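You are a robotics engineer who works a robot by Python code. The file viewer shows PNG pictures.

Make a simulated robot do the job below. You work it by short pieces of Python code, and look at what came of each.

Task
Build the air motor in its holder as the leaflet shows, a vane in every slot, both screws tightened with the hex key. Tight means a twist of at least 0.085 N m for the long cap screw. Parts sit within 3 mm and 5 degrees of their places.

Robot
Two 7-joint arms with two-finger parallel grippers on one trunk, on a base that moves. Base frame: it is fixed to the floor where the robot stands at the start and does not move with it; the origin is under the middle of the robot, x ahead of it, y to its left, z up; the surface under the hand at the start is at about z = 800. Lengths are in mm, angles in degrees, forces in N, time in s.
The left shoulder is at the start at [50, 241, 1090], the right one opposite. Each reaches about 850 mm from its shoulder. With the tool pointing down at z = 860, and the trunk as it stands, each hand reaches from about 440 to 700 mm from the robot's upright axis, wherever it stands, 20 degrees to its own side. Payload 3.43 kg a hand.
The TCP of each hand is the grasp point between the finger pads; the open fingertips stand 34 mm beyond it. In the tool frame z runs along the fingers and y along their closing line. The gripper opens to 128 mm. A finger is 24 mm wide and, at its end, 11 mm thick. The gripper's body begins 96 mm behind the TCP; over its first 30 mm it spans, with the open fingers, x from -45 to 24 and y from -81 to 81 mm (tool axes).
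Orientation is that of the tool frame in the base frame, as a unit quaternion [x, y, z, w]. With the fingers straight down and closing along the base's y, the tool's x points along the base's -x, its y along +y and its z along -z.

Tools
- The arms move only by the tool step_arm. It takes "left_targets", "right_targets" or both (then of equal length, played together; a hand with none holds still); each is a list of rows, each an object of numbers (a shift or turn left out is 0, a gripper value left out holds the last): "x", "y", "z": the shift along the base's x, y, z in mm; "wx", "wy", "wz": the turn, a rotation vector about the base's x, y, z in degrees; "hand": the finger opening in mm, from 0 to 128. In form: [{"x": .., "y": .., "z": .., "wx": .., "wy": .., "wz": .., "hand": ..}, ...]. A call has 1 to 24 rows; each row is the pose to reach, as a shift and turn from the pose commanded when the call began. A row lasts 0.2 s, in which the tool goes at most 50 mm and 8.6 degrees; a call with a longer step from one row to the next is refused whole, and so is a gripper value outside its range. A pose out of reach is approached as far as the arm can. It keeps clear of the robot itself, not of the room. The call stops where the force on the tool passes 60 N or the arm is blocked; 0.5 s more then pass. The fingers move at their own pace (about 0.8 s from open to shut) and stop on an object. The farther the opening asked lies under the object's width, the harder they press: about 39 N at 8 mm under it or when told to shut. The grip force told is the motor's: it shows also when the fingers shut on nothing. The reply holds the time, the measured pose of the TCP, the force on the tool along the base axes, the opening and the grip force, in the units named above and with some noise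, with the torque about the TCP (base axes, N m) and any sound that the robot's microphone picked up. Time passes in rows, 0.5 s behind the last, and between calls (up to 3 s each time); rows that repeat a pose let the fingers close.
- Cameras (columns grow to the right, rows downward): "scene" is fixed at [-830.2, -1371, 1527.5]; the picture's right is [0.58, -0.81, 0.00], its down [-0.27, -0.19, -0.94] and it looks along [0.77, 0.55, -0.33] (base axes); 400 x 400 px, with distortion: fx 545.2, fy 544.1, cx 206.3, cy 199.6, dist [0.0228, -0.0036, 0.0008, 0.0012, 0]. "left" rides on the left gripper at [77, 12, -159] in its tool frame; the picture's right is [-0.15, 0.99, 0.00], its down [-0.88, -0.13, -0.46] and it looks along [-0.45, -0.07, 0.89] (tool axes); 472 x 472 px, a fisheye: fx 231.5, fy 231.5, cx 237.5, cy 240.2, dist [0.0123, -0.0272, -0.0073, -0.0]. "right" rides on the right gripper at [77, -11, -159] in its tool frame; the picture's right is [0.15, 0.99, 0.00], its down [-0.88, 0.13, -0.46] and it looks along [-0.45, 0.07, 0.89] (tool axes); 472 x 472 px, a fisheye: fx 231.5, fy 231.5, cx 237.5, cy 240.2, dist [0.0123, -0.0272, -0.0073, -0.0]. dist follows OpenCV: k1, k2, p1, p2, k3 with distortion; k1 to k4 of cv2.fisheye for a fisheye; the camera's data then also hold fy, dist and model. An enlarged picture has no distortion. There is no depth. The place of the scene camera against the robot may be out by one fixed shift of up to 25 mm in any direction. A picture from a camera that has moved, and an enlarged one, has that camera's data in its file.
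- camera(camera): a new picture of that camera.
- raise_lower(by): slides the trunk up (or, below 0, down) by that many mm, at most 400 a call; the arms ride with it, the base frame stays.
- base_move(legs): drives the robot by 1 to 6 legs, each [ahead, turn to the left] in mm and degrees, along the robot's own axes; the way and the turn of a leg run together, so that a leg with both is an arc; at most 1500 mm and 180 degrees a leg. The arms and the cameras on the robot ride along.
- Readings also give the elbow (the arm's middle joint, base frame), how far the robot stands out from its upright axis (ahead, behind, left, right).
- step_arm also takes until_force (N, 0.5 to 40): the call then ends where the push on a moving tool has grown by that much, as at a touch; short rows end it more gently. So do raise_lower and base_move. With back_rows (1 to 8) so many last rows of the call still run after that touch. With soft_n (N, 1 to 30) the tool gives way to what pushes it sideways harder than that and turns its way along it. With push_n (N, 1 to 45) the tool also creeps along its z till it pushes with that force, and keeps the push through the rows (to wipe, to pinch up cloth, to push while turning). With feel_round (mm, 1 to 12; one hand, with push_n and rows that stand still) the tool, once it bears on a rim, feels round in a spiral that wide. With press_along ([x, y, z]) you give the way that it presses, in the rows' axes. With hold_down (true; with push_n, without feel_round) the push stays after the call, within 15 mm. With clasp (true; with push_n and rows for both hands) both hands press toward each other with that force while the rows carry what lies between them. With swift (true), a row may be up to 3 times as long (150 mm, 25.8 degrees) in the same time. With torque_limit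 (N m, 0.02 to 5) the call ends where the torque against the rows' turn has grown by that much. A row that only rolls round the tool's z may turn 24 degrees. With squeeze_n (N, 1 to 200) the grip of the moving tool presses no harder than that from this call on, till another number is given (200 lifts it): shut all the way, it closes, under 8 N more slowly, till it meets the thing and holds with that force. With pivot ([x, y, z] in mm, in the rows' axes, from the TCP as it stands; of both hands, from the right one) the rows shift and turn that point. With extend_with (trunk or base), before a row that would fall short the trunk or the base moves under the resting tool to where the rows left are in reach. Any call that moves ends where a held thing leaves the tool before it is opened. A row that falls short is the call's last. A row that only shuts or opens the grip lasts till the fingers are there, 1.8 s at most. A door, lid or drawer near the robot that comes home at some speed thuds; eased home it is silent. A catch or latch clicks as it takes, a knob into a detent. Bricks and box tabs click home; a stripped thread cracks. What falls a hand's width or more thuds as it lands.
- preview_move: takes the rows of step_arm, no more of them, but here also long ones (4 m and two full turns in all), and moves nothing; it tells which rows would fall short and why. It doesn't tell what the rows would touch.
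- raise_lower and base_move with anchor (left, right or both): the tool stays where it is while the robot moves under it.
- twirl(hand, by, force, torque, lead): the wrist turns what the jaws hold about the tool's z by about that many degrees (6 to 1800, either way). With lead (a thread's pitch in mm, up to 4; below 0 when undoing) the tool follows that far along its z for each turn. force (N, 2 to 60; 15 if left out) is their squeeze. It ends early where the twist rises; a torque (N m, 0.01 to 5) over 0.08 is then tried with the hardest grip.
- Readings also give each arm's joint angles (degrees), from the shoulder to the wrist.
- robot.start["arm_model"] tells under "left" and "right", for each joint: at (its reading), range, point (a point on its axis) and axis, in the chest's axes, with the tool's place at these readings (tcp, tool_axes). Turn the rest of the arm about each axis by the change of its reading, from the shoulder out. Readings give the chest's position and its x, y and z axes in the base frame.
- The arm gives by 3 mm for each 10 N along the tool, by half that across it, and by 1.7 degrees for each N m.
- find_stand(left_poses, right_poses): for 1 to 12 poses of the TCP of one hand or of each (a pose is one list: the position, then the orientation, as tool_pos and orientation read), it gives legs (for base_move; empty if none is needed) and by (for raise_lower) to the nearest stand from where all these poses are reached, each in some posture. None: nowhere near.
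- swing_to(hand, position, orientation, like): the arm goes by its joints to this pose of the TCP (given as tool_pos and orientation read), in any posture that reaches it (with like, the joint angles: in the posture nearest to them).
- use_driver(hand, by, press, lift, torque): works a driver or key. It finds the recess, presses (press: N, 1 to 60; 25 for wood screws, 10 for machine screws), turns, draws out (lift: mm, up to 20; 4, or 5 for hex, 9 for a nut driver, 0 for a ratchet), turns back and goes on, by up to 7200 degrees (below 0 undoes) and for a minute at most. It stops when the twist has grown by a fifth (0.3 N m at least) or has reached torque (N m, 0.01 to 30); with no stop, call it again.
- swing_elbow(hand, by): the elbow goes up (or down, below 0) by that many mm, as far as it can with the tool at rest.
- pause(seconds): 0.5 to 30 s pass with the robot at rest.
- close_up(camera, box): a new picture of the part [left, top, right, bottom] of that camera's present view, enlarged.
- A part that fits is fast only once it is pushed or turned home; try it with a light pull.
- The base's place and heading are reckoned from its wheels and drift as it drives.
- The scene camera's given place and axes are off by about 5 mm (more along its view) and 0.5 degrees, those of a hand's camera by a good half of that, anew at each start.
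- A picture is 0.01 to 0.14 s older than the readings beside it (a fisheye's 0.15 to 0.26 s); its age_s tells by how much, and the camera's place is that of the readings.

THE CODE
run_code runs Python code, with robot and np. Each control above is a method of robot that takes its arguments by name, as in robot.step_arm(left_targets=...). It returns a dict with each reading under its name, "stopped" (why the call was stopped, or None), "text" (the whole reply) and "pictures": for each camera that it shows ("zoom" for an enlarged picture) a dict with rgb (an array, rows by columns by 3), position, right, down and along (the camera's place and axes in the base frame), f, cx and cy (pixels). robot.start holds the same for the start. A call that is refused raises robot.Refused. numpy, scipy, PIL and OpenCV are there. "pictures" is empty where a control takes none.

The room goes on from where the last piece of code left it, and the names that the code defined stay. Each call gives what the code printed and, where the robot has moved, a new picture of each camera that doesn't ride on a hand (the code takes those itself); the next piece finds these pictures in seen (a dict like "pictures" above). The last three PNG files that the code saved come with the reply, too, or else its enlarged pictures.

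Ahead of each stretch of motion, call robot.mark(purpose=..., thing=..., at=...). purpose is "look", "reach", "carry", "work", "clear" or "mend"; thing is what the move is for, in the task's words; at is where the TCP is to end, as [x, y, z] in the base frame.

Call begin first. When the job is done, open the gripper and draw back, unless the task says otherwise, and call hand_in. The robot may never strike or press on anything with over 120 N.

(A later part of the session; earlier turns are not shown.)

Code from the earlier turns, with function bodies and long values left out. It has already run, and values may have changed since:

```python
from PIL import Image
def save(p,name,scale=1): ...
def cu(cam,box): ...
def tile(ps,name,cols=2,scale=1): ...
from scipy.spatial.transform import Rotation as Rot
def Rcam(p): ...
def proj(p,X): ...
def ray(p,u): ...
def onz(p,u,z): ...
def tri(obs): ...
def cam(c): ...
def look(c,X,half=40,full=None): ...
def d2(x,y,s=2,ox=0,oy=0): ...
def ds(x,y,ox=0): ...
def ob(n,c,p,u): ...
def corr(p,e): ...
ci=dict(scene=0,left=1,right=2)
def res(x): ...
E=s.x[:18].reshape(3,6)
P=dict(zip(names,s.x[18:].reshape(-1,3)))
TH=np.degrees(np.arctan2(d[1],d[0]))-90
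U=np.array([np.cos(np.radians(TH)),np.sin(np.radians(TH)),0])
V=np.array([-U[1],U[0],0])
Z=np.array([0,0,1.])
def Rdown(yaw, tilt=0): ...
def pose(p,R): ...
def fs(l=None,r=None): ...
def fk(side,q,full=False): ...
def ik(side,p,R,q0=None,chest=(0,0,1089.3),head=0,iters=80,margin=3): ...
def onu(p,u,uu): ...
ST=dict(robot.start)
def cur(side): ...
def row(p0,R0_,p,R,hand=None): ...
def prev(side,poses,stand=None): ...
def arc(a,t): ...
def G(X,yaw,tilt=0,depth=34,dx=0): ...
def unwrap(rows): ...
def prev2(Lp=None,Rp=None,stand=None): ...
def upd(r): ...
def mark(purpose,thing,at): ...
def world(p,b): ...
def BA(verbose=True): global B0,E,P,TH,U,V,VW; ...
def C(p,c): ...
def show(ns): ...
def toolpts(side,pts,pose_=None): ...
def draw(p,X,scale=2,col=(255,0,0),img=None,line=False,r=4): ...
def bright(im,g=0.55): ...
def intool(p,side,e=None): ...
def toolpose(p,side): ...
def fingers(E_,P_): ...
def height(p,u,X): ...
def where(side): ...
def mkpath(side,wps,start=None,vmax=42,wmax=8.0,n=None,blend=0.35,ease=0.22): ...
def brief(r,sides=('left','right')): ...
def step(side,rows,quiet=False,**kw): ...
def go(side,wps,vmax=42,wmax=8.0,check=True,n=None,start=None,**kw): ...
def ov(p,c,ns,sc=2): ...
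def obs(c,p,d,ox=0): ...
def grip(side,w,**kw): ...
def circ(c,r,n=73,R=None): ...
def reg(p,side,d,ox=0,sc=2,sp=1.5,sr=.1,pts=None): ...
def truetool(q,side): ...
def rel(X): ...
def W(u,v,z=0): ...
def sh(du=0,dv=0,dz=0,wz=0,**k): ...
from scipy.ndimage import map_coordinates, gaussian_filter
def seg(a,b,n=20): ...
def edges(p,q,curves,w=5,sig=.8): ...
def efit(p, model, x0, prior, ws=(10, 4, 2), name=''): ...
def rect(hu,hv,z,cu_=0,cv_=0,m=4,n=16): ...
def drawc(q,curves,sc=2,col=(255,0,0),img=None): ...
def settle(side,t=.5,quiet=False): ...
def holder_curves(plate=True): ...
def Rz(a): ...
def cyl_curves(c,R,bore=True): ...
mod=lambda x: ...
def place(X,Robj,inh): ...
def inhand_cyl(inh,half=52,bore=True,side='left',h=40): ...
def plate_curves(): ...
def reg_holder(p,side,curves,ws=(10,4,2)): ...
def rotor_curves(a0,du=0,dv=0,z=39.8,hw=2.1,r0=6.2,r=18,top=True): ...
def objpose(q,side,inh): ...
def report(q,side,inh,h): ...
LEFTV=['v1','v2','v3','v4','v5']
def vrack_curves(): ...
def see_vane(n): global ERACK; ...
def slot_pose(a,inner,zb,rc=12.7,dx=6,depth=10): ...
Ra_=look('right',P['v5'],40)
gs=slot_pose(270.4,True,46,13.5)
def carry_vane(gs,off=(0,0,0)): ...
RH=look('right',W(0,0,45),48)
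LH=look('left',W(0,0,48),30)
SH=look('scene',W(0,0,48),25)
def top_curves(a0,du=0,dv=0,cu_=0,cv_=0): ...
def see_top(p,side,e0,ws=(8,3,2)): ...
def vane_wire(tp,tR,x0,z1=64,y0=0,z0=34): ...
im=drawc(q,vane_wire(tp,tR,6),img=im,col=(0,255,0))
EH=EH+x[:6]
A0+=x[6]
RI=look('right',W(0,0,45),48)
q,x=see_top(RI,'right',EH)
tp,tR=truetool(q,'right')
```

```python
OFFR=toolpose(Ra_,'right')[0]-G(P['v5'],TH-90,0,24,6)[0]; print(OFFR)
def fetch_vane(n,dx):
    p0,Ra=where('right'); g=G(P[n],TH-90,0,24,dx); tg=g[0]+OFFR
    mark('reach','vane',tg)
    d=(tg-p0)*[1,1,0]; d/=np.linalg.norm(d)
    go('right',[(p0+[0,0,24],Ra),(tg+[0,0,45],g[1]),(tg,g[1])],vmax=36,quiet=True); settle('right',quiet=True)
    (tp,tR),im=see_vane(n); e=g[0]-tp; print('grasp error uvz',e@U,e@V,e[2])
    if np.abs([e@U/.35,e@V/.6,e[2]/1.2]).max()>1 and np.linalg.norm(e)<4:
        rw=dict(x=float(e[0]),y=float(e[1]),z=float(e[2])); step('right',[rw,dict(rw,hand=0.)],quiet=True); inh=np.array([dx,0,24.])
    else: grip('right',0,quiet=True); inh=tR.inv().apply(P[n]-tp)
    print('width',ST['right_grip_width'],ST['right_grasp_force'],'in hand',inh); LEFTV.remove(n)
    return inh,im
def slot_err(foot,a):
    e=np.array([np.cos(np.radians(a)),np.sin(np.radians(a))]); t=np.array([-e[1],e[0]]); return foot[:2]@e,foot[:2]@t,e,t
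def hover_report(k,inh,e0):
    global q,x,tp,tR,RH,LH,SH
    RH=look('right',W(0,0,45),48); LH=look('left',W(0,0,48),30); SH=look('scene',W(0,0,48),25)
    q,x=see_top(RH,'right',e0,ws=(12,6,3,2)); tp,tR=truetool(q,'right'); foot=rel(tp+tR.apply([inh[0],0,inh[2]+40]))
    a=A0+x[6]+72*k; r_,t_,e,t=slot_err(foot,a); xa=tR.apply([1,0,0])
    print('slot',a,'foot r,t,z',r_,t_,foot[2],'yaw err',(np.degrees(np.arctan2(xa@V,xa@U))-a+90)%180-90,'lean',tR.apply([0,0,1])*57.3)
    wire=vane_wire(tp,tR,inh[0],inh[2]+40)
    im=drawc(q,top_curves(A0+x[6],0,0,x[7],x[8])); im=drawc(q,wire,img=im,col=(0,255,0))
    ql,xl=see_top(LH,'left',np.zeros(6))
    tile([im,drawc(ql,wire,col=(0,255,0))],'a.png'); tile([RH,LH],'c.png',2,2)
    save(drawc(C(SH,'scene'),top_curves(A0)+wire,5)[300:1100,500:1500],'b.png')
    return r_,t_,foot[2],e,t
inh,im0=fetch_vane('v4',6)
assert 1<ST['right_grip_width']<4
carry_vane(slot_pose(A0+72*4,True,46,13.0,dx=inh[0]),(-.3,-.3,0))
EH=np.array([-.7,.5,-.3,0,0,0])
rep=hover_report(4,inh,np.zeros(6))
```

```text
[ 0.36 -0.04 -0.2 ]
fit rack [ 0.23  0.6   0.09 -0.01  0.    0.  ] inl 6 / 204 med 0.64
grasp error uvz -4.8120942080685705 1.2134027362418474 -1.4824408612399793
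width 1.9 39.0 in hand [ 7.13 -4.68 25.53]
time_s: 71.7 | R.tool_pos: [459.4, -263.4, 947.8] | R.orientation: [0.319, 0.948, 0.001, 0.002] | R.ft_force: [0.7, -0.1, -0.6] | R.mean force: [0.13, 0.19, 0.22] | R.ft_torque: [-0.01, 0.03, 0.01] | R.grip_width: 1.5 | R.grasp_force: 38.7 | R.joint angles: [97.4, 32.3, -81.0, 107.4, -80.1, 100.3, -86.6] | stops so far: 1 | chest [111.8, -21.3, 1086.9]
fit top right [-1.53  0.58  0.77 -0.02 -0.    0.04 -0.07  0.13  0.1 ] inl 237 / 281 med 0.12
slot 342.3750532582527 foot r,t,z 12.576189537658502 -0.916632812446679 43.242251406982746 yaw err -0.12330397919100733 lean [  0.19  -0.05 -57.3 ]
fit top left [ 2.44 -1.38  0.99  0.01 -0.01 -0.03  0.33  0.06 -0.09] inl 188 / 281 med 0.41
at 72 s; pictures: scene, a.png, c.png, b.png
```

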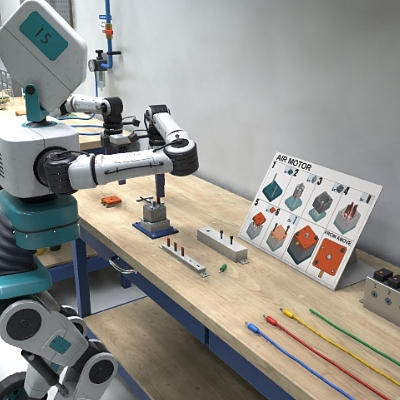

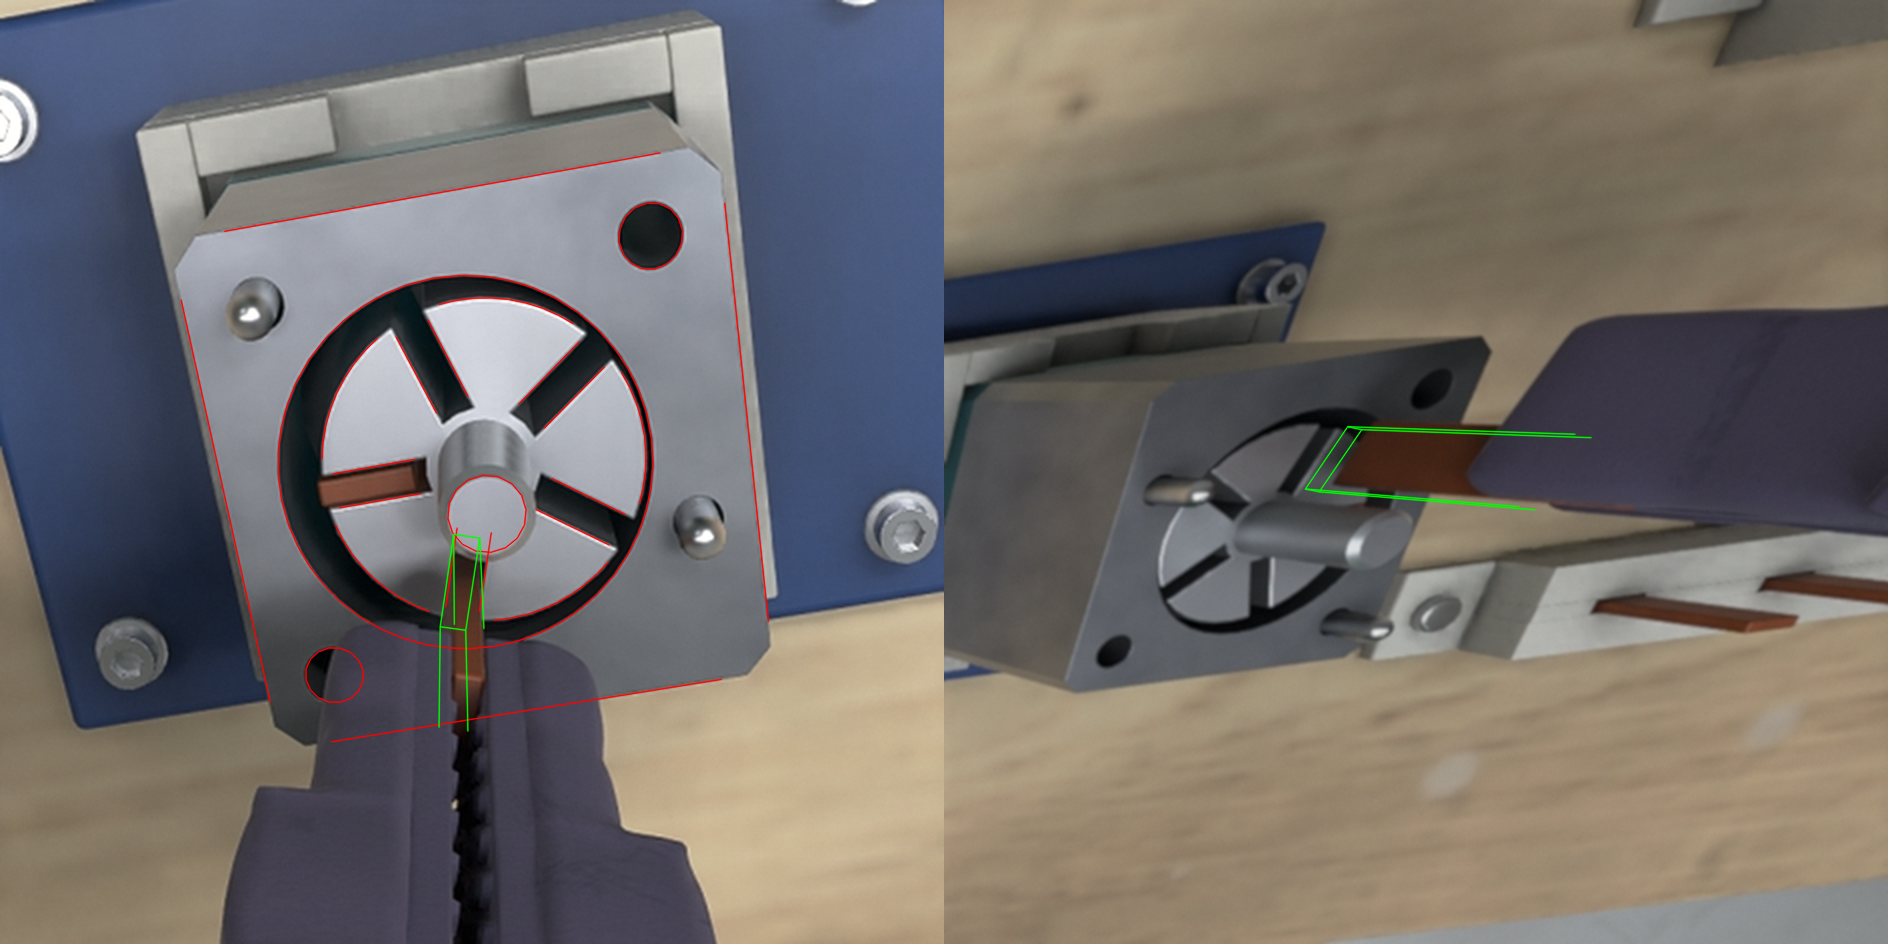

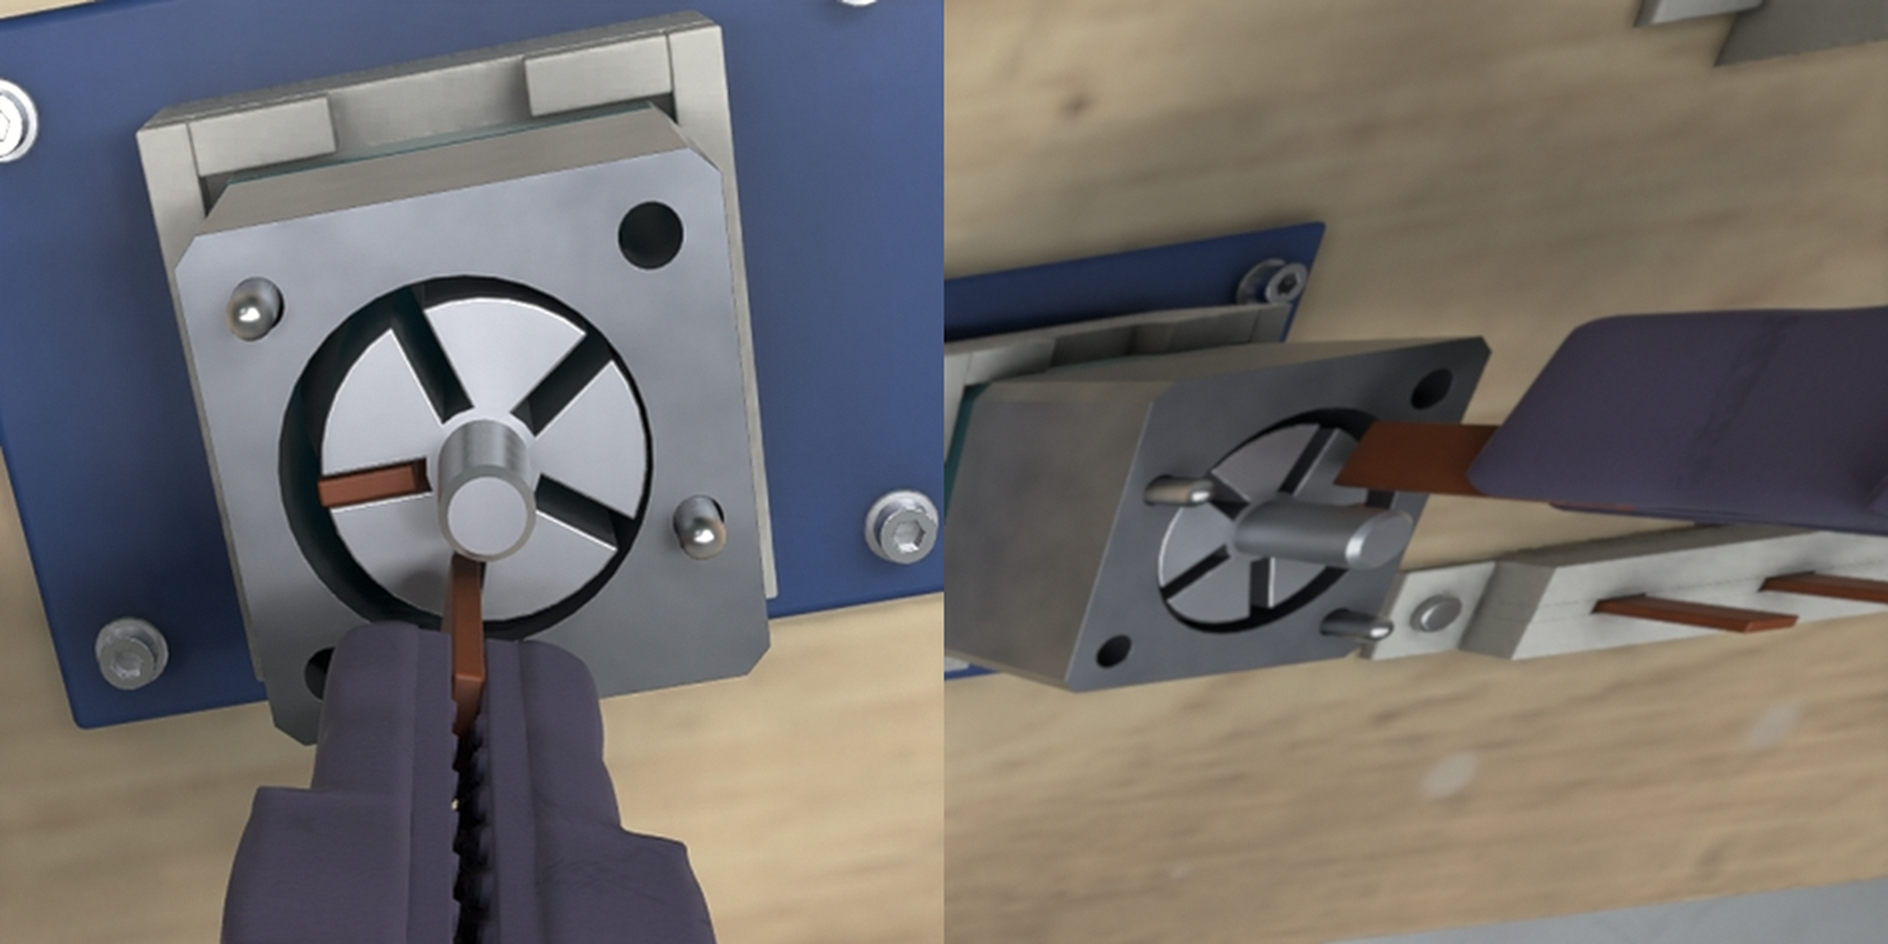

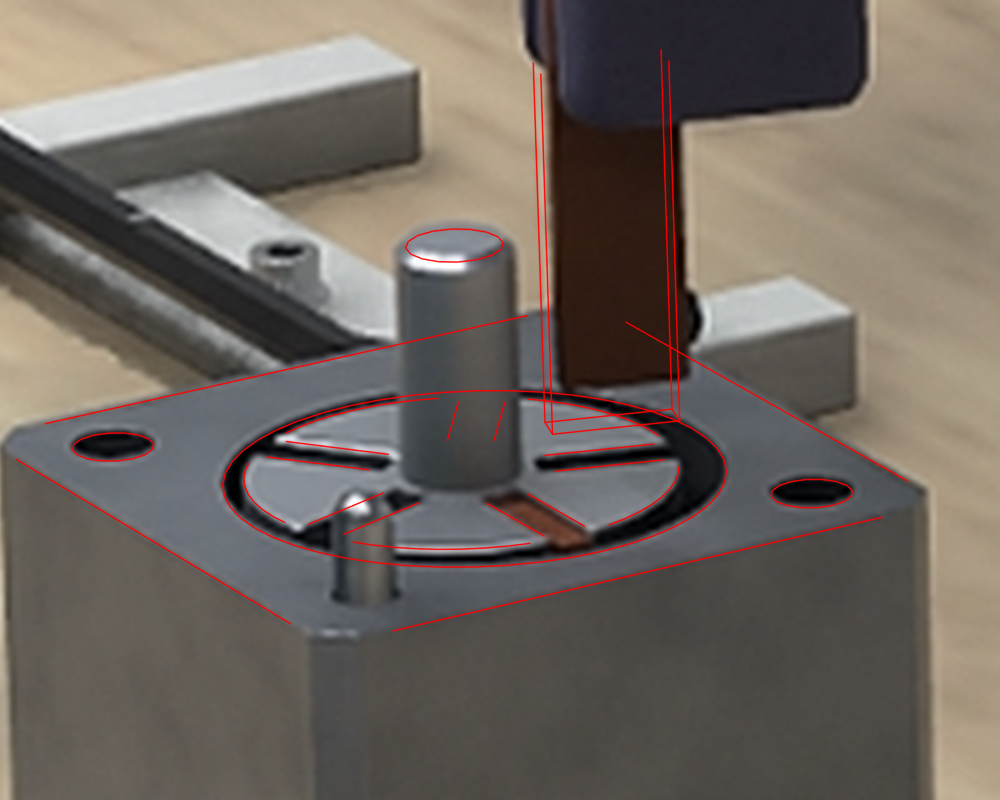

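```python
TRUE={}
_step=step
def step(side,rows,quiet=False,**kw):
    r=_step(side,rows,quiet,**kw)
    if side in TRUE:
        if r['stopped'] or any(k in kw for k in ('push_n','soft_n','pivot')): del TRUE[side]
        else:
            b=rows[-1]; p,R=TRUE[side]; TRUE[side]=(p+[b.get(k,0) for k in 'xyz'],Rot.from_rotvec(np.radians([b.get(k,0) for k in ('wx','wy','wz')]))*R)
    return r
_where=where
def where(side): return TRUE[side] if side in TRUE else _where(side)
def insert_vane(dr,dt,e,t):
    global A0
    TRUE['right']=(tp,tR); A0+=x[6]
    d=dr*e+dt*t; dz=rel(tp)[2]-34-51.8
    mark('carry','vane',tp+d[0]*U+d[1]*V-[0,0,dz])
    r=step('right',[sh(d[0],d[1],z) for z in (-1.5,-4.5,-7,-9.5,-13,-18,-dz)],until_force=3)
    ims=[look('right',W(0,0,45),48),look('left',W(0,0,48),30)]
    if not r['stopped'] and abs(r['right_ft_force'][2])<2.2:
        mark('clear','vane',where('right')[0]+[0,0,24]); grip('right',14,quiet=True)
        ims+=[look('right',W(0,0,45),48),look('left',W(0,0,48),30)]
    tile(ims,'a.png',2,1.5); return ims
save(im0,'b.png')
ims=insert_vane(0,0.9,rep[3],rep[4])
q,x=see_top(ims[-2],'right',np.zeros(6),ws=(14,6,3,2)); print(rel(truetool(q,'right')[0]),rel(where('right')[0]),rel(_where('right')[0]))
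```

```text
time_s: 73.4 | R.tool_pos: [459.4, -262.5, 923.3] | R.orientation: [0.319, 0.948, 0.001, 0.002] | R.ft_force: [-0.8, 0.1, -0.3] | R.ft_torque: [-0.06, 0.02, -0.02] | R.grip_width: 1.5 | R.grasp_force: 38.7 | R.joint angles: [95.0, 32.5, -82.5, 108.6, -82.8, 98.2, -86.3] | right joints allow a turn about the tool's z of: [260.0, -80.0] | stops so far: 1 | chest [111.8, -21.4, 1086.9]
fit top right [-2.11 -0.81 -0.07 -0.02 -0.02  0.1   0.02  0.13  0.08] inl 211 / 281 med 0.17
[18.1  -5.82 85.48] [18.54 -6.01 85.8 ] [18.99 -4.05 85.34]
at 74 s; pictures: scene, b.png, a.png
```

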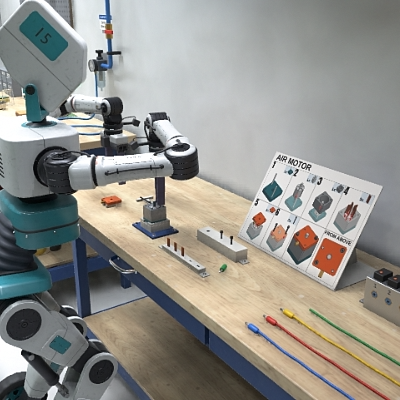

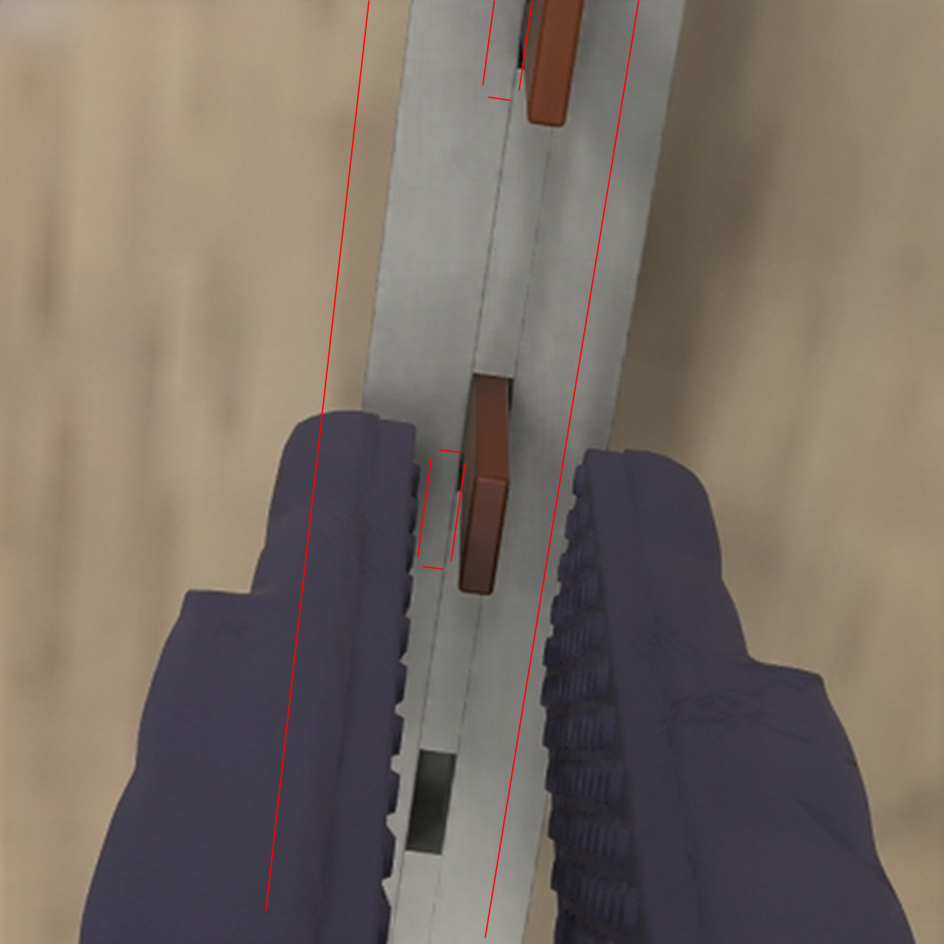

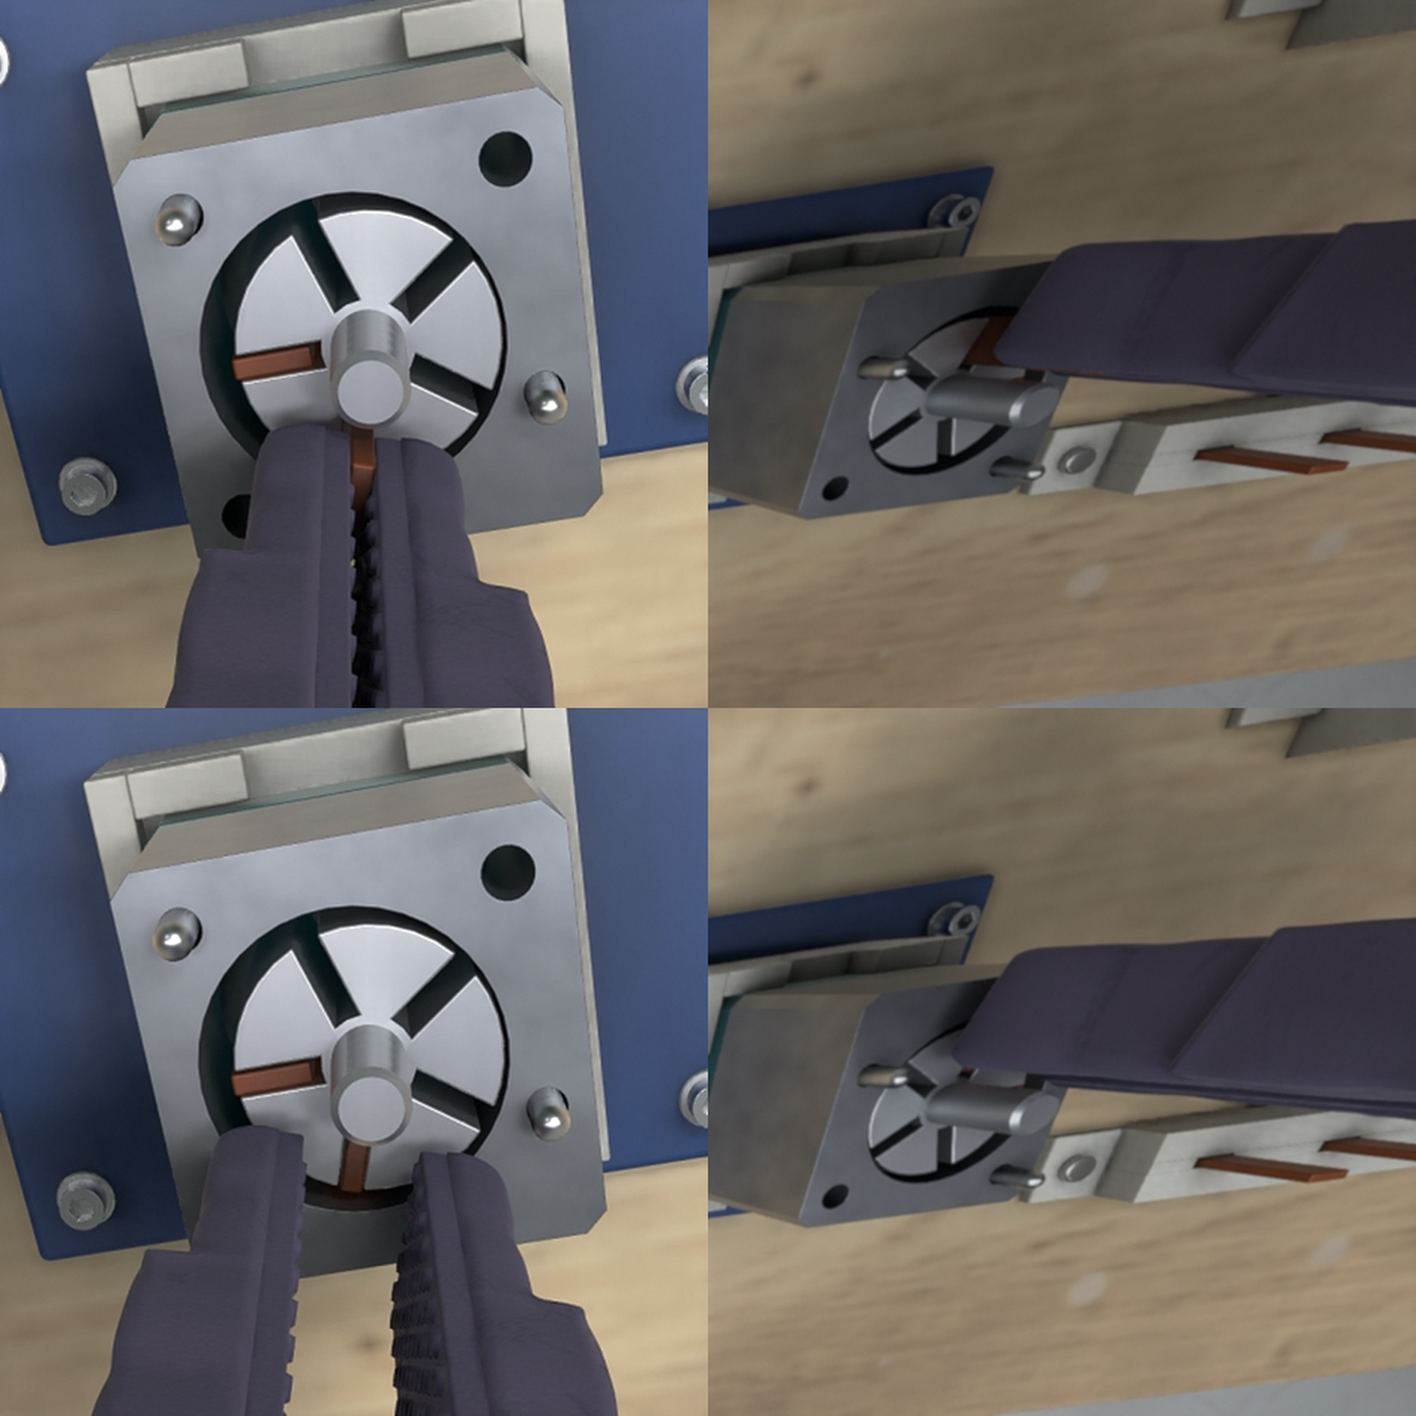

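```python
TRUE['right']=truetool(q,'right')
def camat(p,side,pose_):
    t=intool(p,side); q=dict(p); q['position']=pose_[0]+pose_[1].apply(t['position'])
    for k in ('right','down','along'): q[k]=pose_[1].apply(t[k])
    return q
def C(p,c):
    if c in TRUE: return camat(p,c,TRUE[c])
    q=corr(p,E[ci[c]]); return world(q,B0) if c=='scene' else q
def coarse(p,q,curves,rng=30):
    im=gaussian_filter(p['rgb'].astype(float),(1,1,0)); gy,gx=np.gradient(im,axis=(0,1)); us=[];ns=[]
    for X in curves:
        u=proj(q,X); t=np.gradient(u,axis=0); t/=np.linalg.norm(t,axis=1)[:,None]; us.append(u); ns.append(np.c_[-t[:,1],t[:,0]])
    u=np.vstack(us); n=np.vstack(ns); best=(-1,0,0); N=im.shape[0]
    for dx in range(-rng,rng+1):
        for dy in range(-rng,rng+1):
            a=np.round(u+[dx,dy]).astype(int); ok=(a.min(1)>=0)&(a.max(1)<N); a=a[ok]
            g=np.linalg.norm(gx[a[:,1],a[:,0]]*n[ok,:1]+gy[a[:,1],a[:,0]]*n[ok,1:],axis=1); s=np.minimum(g,15).sum()-.02*(dx*dx+dy*dy)
            if s>best[0]: best=(s,dx,dy)
    D=np.median((np.vstack(curves)-q['position'])@q['along'])
    return corr(q,np.array([-best[1]*D/q['f'],-best[2]*D/q['f'],0,0,0,0])),best[1:]
def see_vane(n):
    p=look('right',P[n]+18*V,52); q0=C(p,'right'); cv_=vrack_curves()
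    for m in ['v1','v2','v3','v4','v5']:
        u,v,z=rel(P[m]); cv_.append(seg(W(-51.9,v+5.75,-27.1),W(-48.9,v+5.75,-27.1),5))
    q0,b=coarse(p,q0,cv_,16)
    x=efit(p,lambda x:(corr(q0,x),cv_),np.zeros(6),np.array([1,1,.4,.05,.05,.1]),ws=(4,2),name='rack %s'%(b,)); q=corr(q0,x)
    return truetool(q,'right'),drawc(q,cv_)
def fetch_vane(n,dx):
    p0,Ra=where('right'); g=G(P[n],TH-90,0,24,dx); tg=g[0]
    mark('reach','vane',tg)
    go('right',[(p0+[0,0,24],Ra),(tg+[0,0,45],g[1]),(tg,g[1])],vmax=36,quiet=True); settle('right',quiet=True)
    (tp,tR),im=see_vane(n); e=g[0]-tp; print('grasp error uvz',e@U,e@V,e[2]); save(im,'g.png')
    assert np.linalg.norm(e)<3
    TRUE['right']=(tp,g[1])
    if np.abs([e@U/.6,e@V/.8,e[2]/1.5]).max()>1:
        rw=dict(x=float(e[0]),y=float(e[1]),z=float(e[2])); step('right',[rw,dict(rw,hand=0.)],quiet=True); inh=np.array([dx,0,24.])
    else: grip('right',0,quiet=True); inh=tR.inv().apply(P[n]-tp)
    print('width',ST['right_grip_width'],ST['right_grasp_force'],'in hand',inh); LEFTV.remove(n)
    return inh,im
def see_top(p,side,e0,ws=(4,2)):
    q0,b=coarse(p,C(p,side),top_curves(A0),22)
    x=efit(p,lambda x:(corr(q0,x[:6]),top_curves(A0+x[6],0,0,x[7],x[8])),np.zeros(9),np.array([1.5,1.5,1.5,.06,.06,.3,2,.3,.3]),ws=(5,3,2),name='top %s %s'%(side,b))
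    return corr(q0,x[:6]),x
inh,im0=fetch_vane('v3',6)
assert 1<ST['right_grip_width']<4
carry_vane(slot_pose(A0+72*2,True,46,13.4,dx=inh[0]))
rep=hover_report(2,inh,np.zeros(6))
```

```text
fit rack (-1, 4) [ 0.1   0.03 -0.02 -0.01 -0.02 -0.12] inl 72 / 203 med 0.31
grasp error uvz -0.13778943326763363 -0.7047326048169434 0.3283045325895273
width 1.7 38.9 in hand [ 5.3  -0.1  23.67]
time_s: 82.7 | R.tool_pos: [425.0, -252.6, 950.2] | R.orientation: [1.0, -0.007, -0.001, -0.002] | R.ft_force: [-0.2, -0.8, 0.3] | R.mean force: [-0.03, -0.17, 0.25] | R.ft_torque: [0.03, 0.0, -0.04] | R.grip_width: 2.1 | R.grasp_force: 39.2 | R.joint angles: [103.1, 34.7, -85.9, 114.9, -75.1, 95.7, 62.1] | stops so far: 1 | chest [111.7, -21.3, 1087.3]
fit top right (-9, 1) [-0.01  0.09 -0.63 -0.01 -0.   -0.11  0.12 -0.1   0.03] inl 230 / 281 med 0.18
slot 198.49786112787166 foot r,t,z 12.766302531832245 1.8018634143159777 46.84083165000061 yaw err -0.02342061786424665 lean [ -0.02   0.05 -57.3 ]
fit top left (-3, 3) [ 0.65 -0.73  0.74  0.   -0.    0.12  0.24  0.04 -0.19] inl 184 / 281 med 0.46
at 83 s; pictures: scene, a.png, c.png, b.png
```

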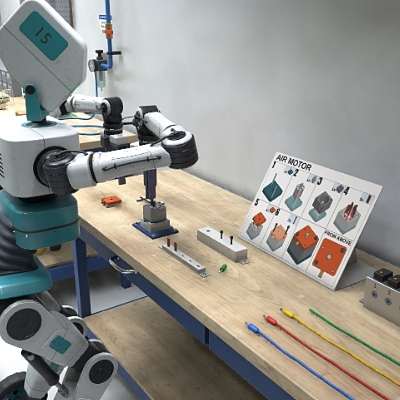

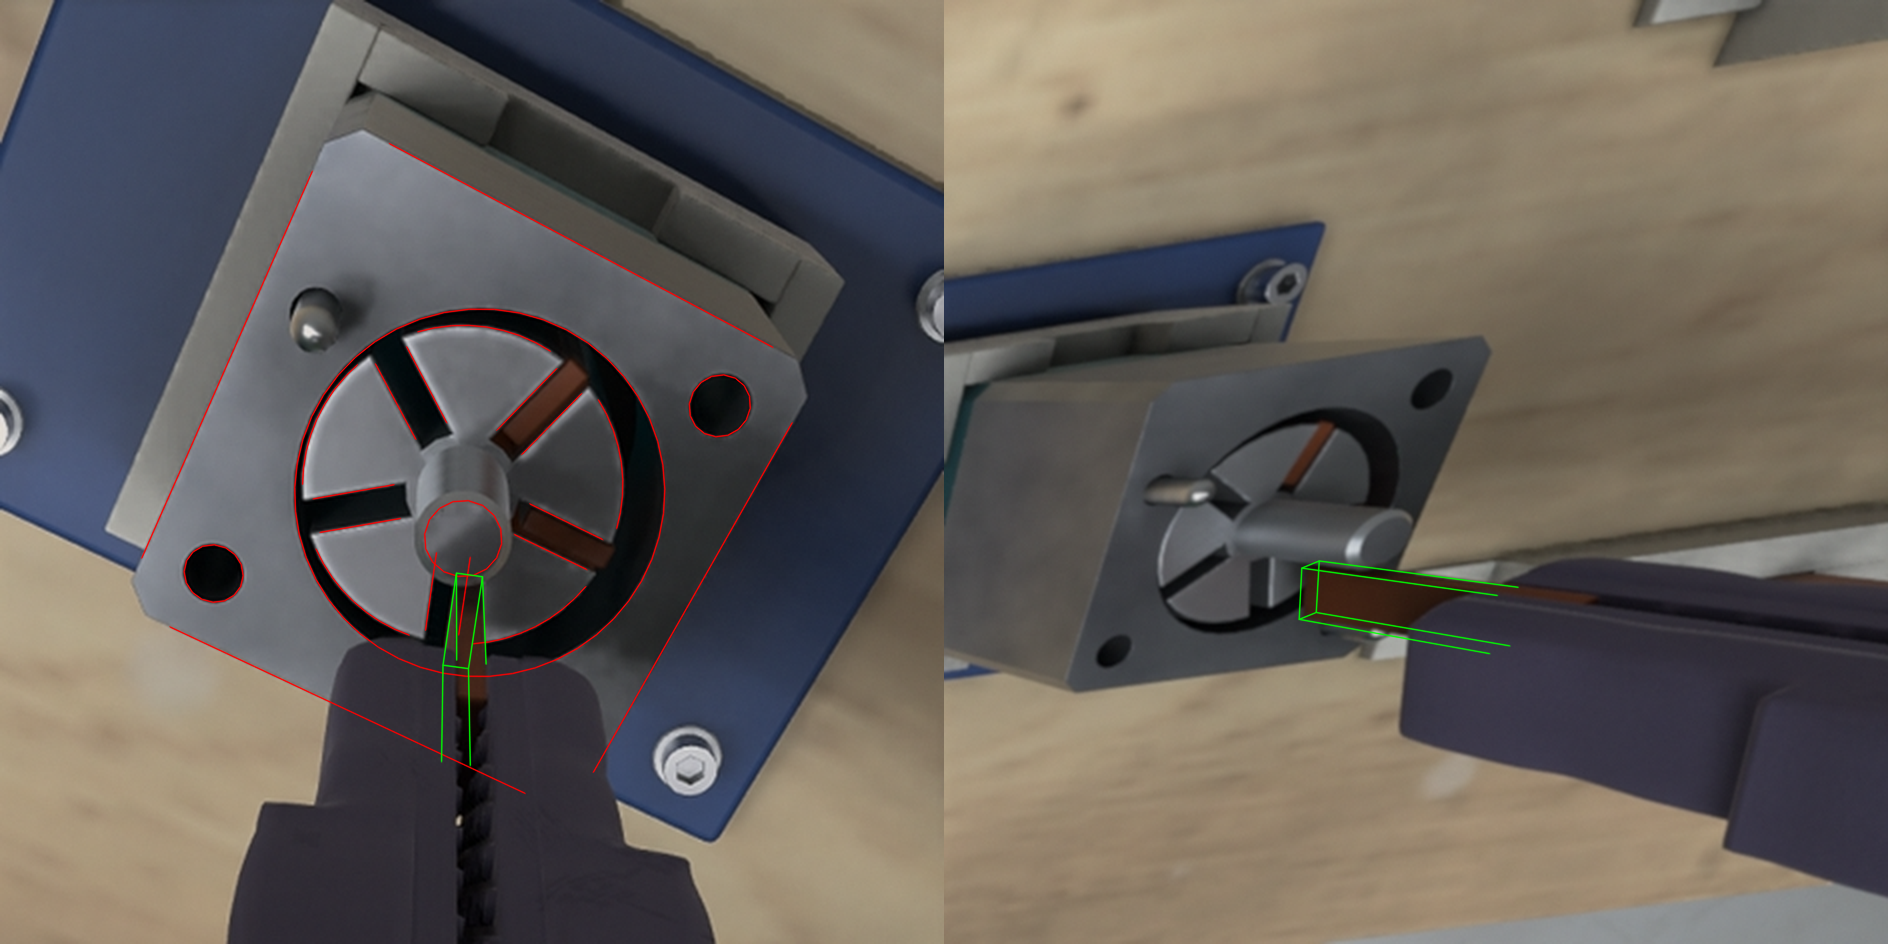

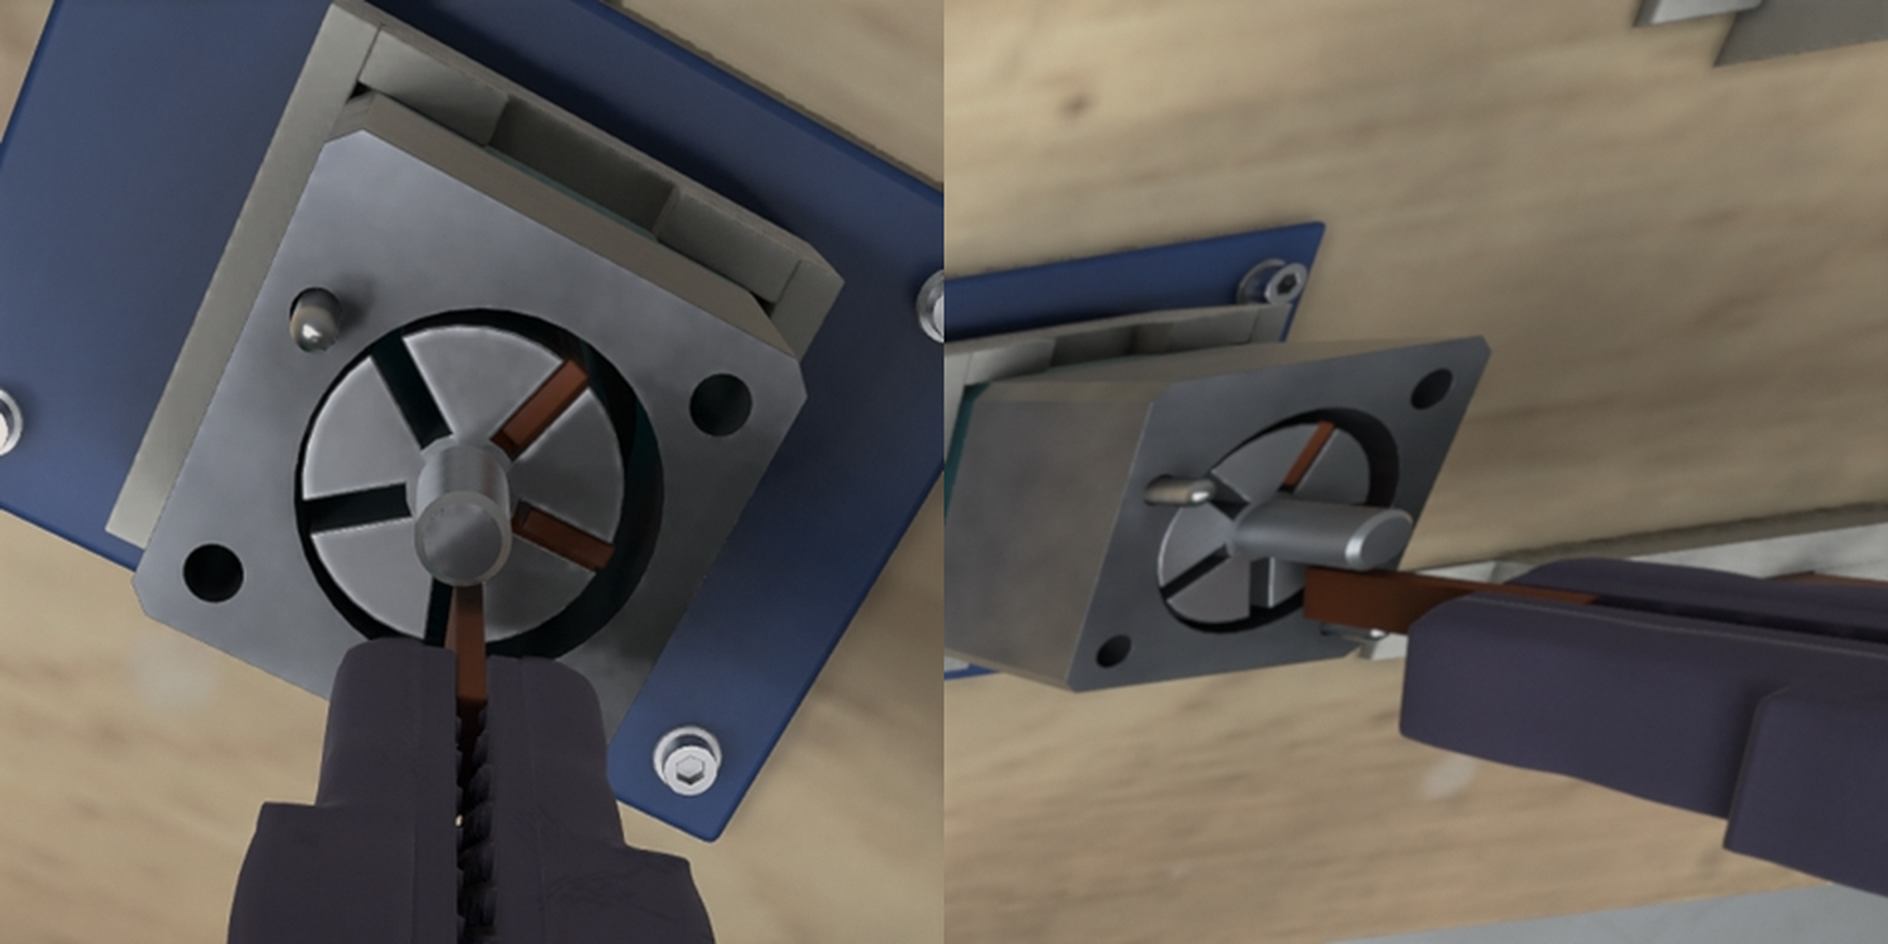

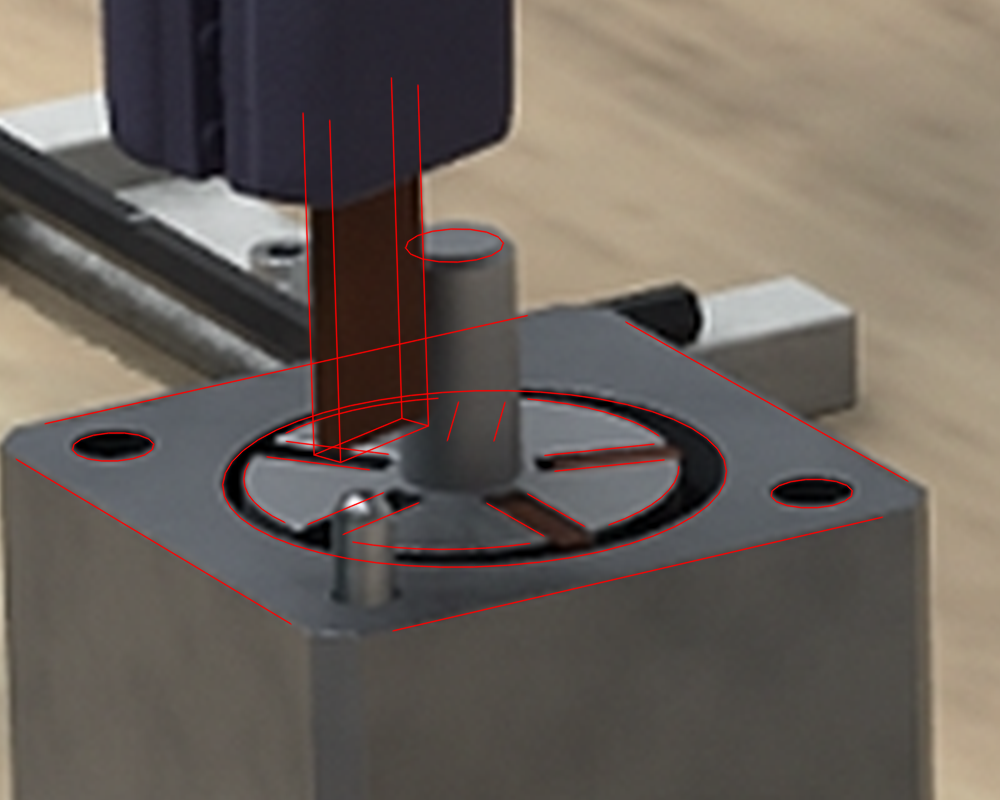

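```python
ims=insert_vane(0.4,-1.8,rep[3],rep[4])
q,x=see_top(ims[-2],'right',None); print(rel(truetool(q,'right')[0]),rel(where('right')[0]),rel(_where('right')[0]))
```

```text
time_s: 84.6 | R.tool_pos: [425.1, -250.0, 924.4] | R.orientation: [1.0, -0.008, -0.002, 0.0] | R.ft_force: [0.1, -2.0, -0.2] | R.ft_torque: [-0.08, 0.0, 0.0] | R.grip_width: 2.1 | R.grasp_force: 38.6 | R.joint angles: [100.6, 34.5, -87.7, 116.2, -78.3, 93.6, 63.0] | right joints allow a turn about the tool's z of: [110.0, -230.0] | stops so far: 1 | chest [111.8, -21.4, 1087.4]
fit top right (6, 5) [-0.54 -0.25 -0.65 -0.02 -0.02  0.4   0.06  0.04  0.44] inl 201 / 281 med 0.28
[-17.08  -3.74  85.85] [-17.48  -5.91  85.8 ] [-17.95  -3.45  86.21]
at 85 s; pictures: scene, a.png
```

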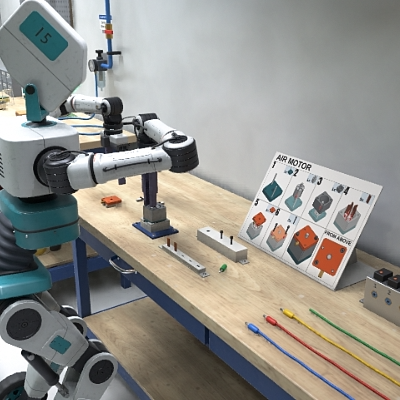

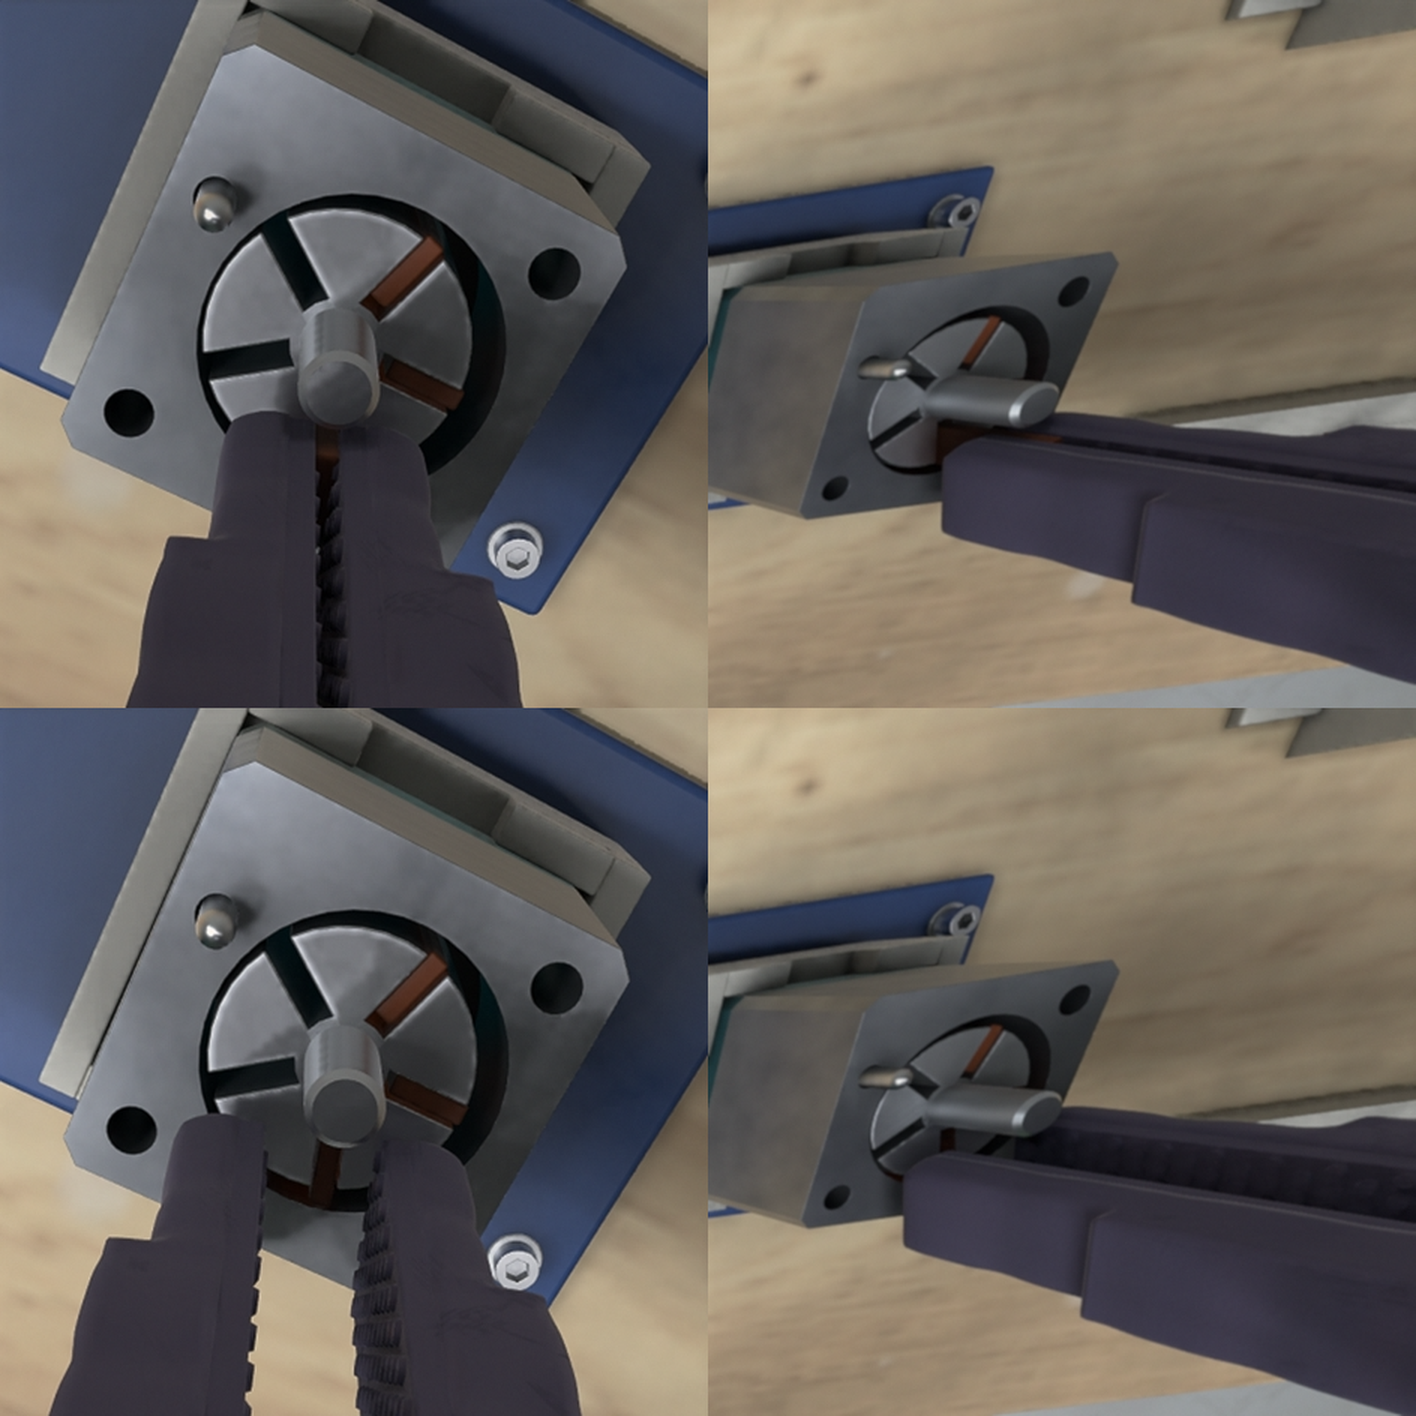

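```python
print(ST['text'])
RJ=ims[-2]
im=drawc(q,top_curves(A0+x[6],0,0,x[7],x[8])+holder_curves(False))
tile([im,np.array(Image.fromarray(look('left',W(0,0,10),30)['rgb']).resize((944,944),Image.LANCZOS))],'a.png')
SJ=look('scene',W(0,0,48),25); tp,tR=truetool(q,'right')
save(drawc(C(SJ,'scene'),top_curves(A0)[-4:]+[tp+tR.apply([[12,7,34],[-12,7,34],[-12,18,34],[12,18,34]])],2.5),'b.png')
```

```text
time_s: 85.4
left_tool_pos: [508.5, -14.3, 940.0]
left_orientation: [0.987, -0.164, 0.002, 0.002]
left_ft_force: [-0.7, -0.2, -0.1]
left_mean force: [0.28, -0.05, 0.33]
left_ft_torque: [0.0, 0.03, -0.06]
left_grip_width: 75.9
left_grasp_force: 0.1
left_joint angles: [104.0, 41.7, -88.5, 119.2, -75.7, 94.1, 79.6]
left_elbow: [531.0, 285.7, 1149.5]
right_tool_pos: [425.0, -249.7, 924.7]
right_orientation: [1.0, -0.008, -0.002, 0.0]
right_ft_force: [0.6, 0.5, 0.4]
right_mean force: [-0.41, 0.19, 0.54]
right_ft_torque: [-0.02, 0.0, 0.02]
right_grip_width: 13.9
right_grasp_force: 0.0
right_joint angles: [100.6, 34.5, -87.7, 116.2, -78.3, 93.6, 63.1]
right_elbow: [272.0, -504.2, 1136.8]
right joints allow a turn about the tool's z of: [110.0, -230.0]
trunk travel left (down, up): [-260.0, 141.0]
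robot x, y, heading: [112.9, -21.5, -20.3]
stands out: [468.0, 280.0, 491.0, 458.0]
chest position: [111.7, -21.3, 1087.3]
chest axes: [[0.9384, -0.3454, 0.0], [0.3454, 0.9384, -0.0001], [0.0, 0.0001, 1.0]]
stops so far: 1
at 85 s; pictures: a.png, b.png
```

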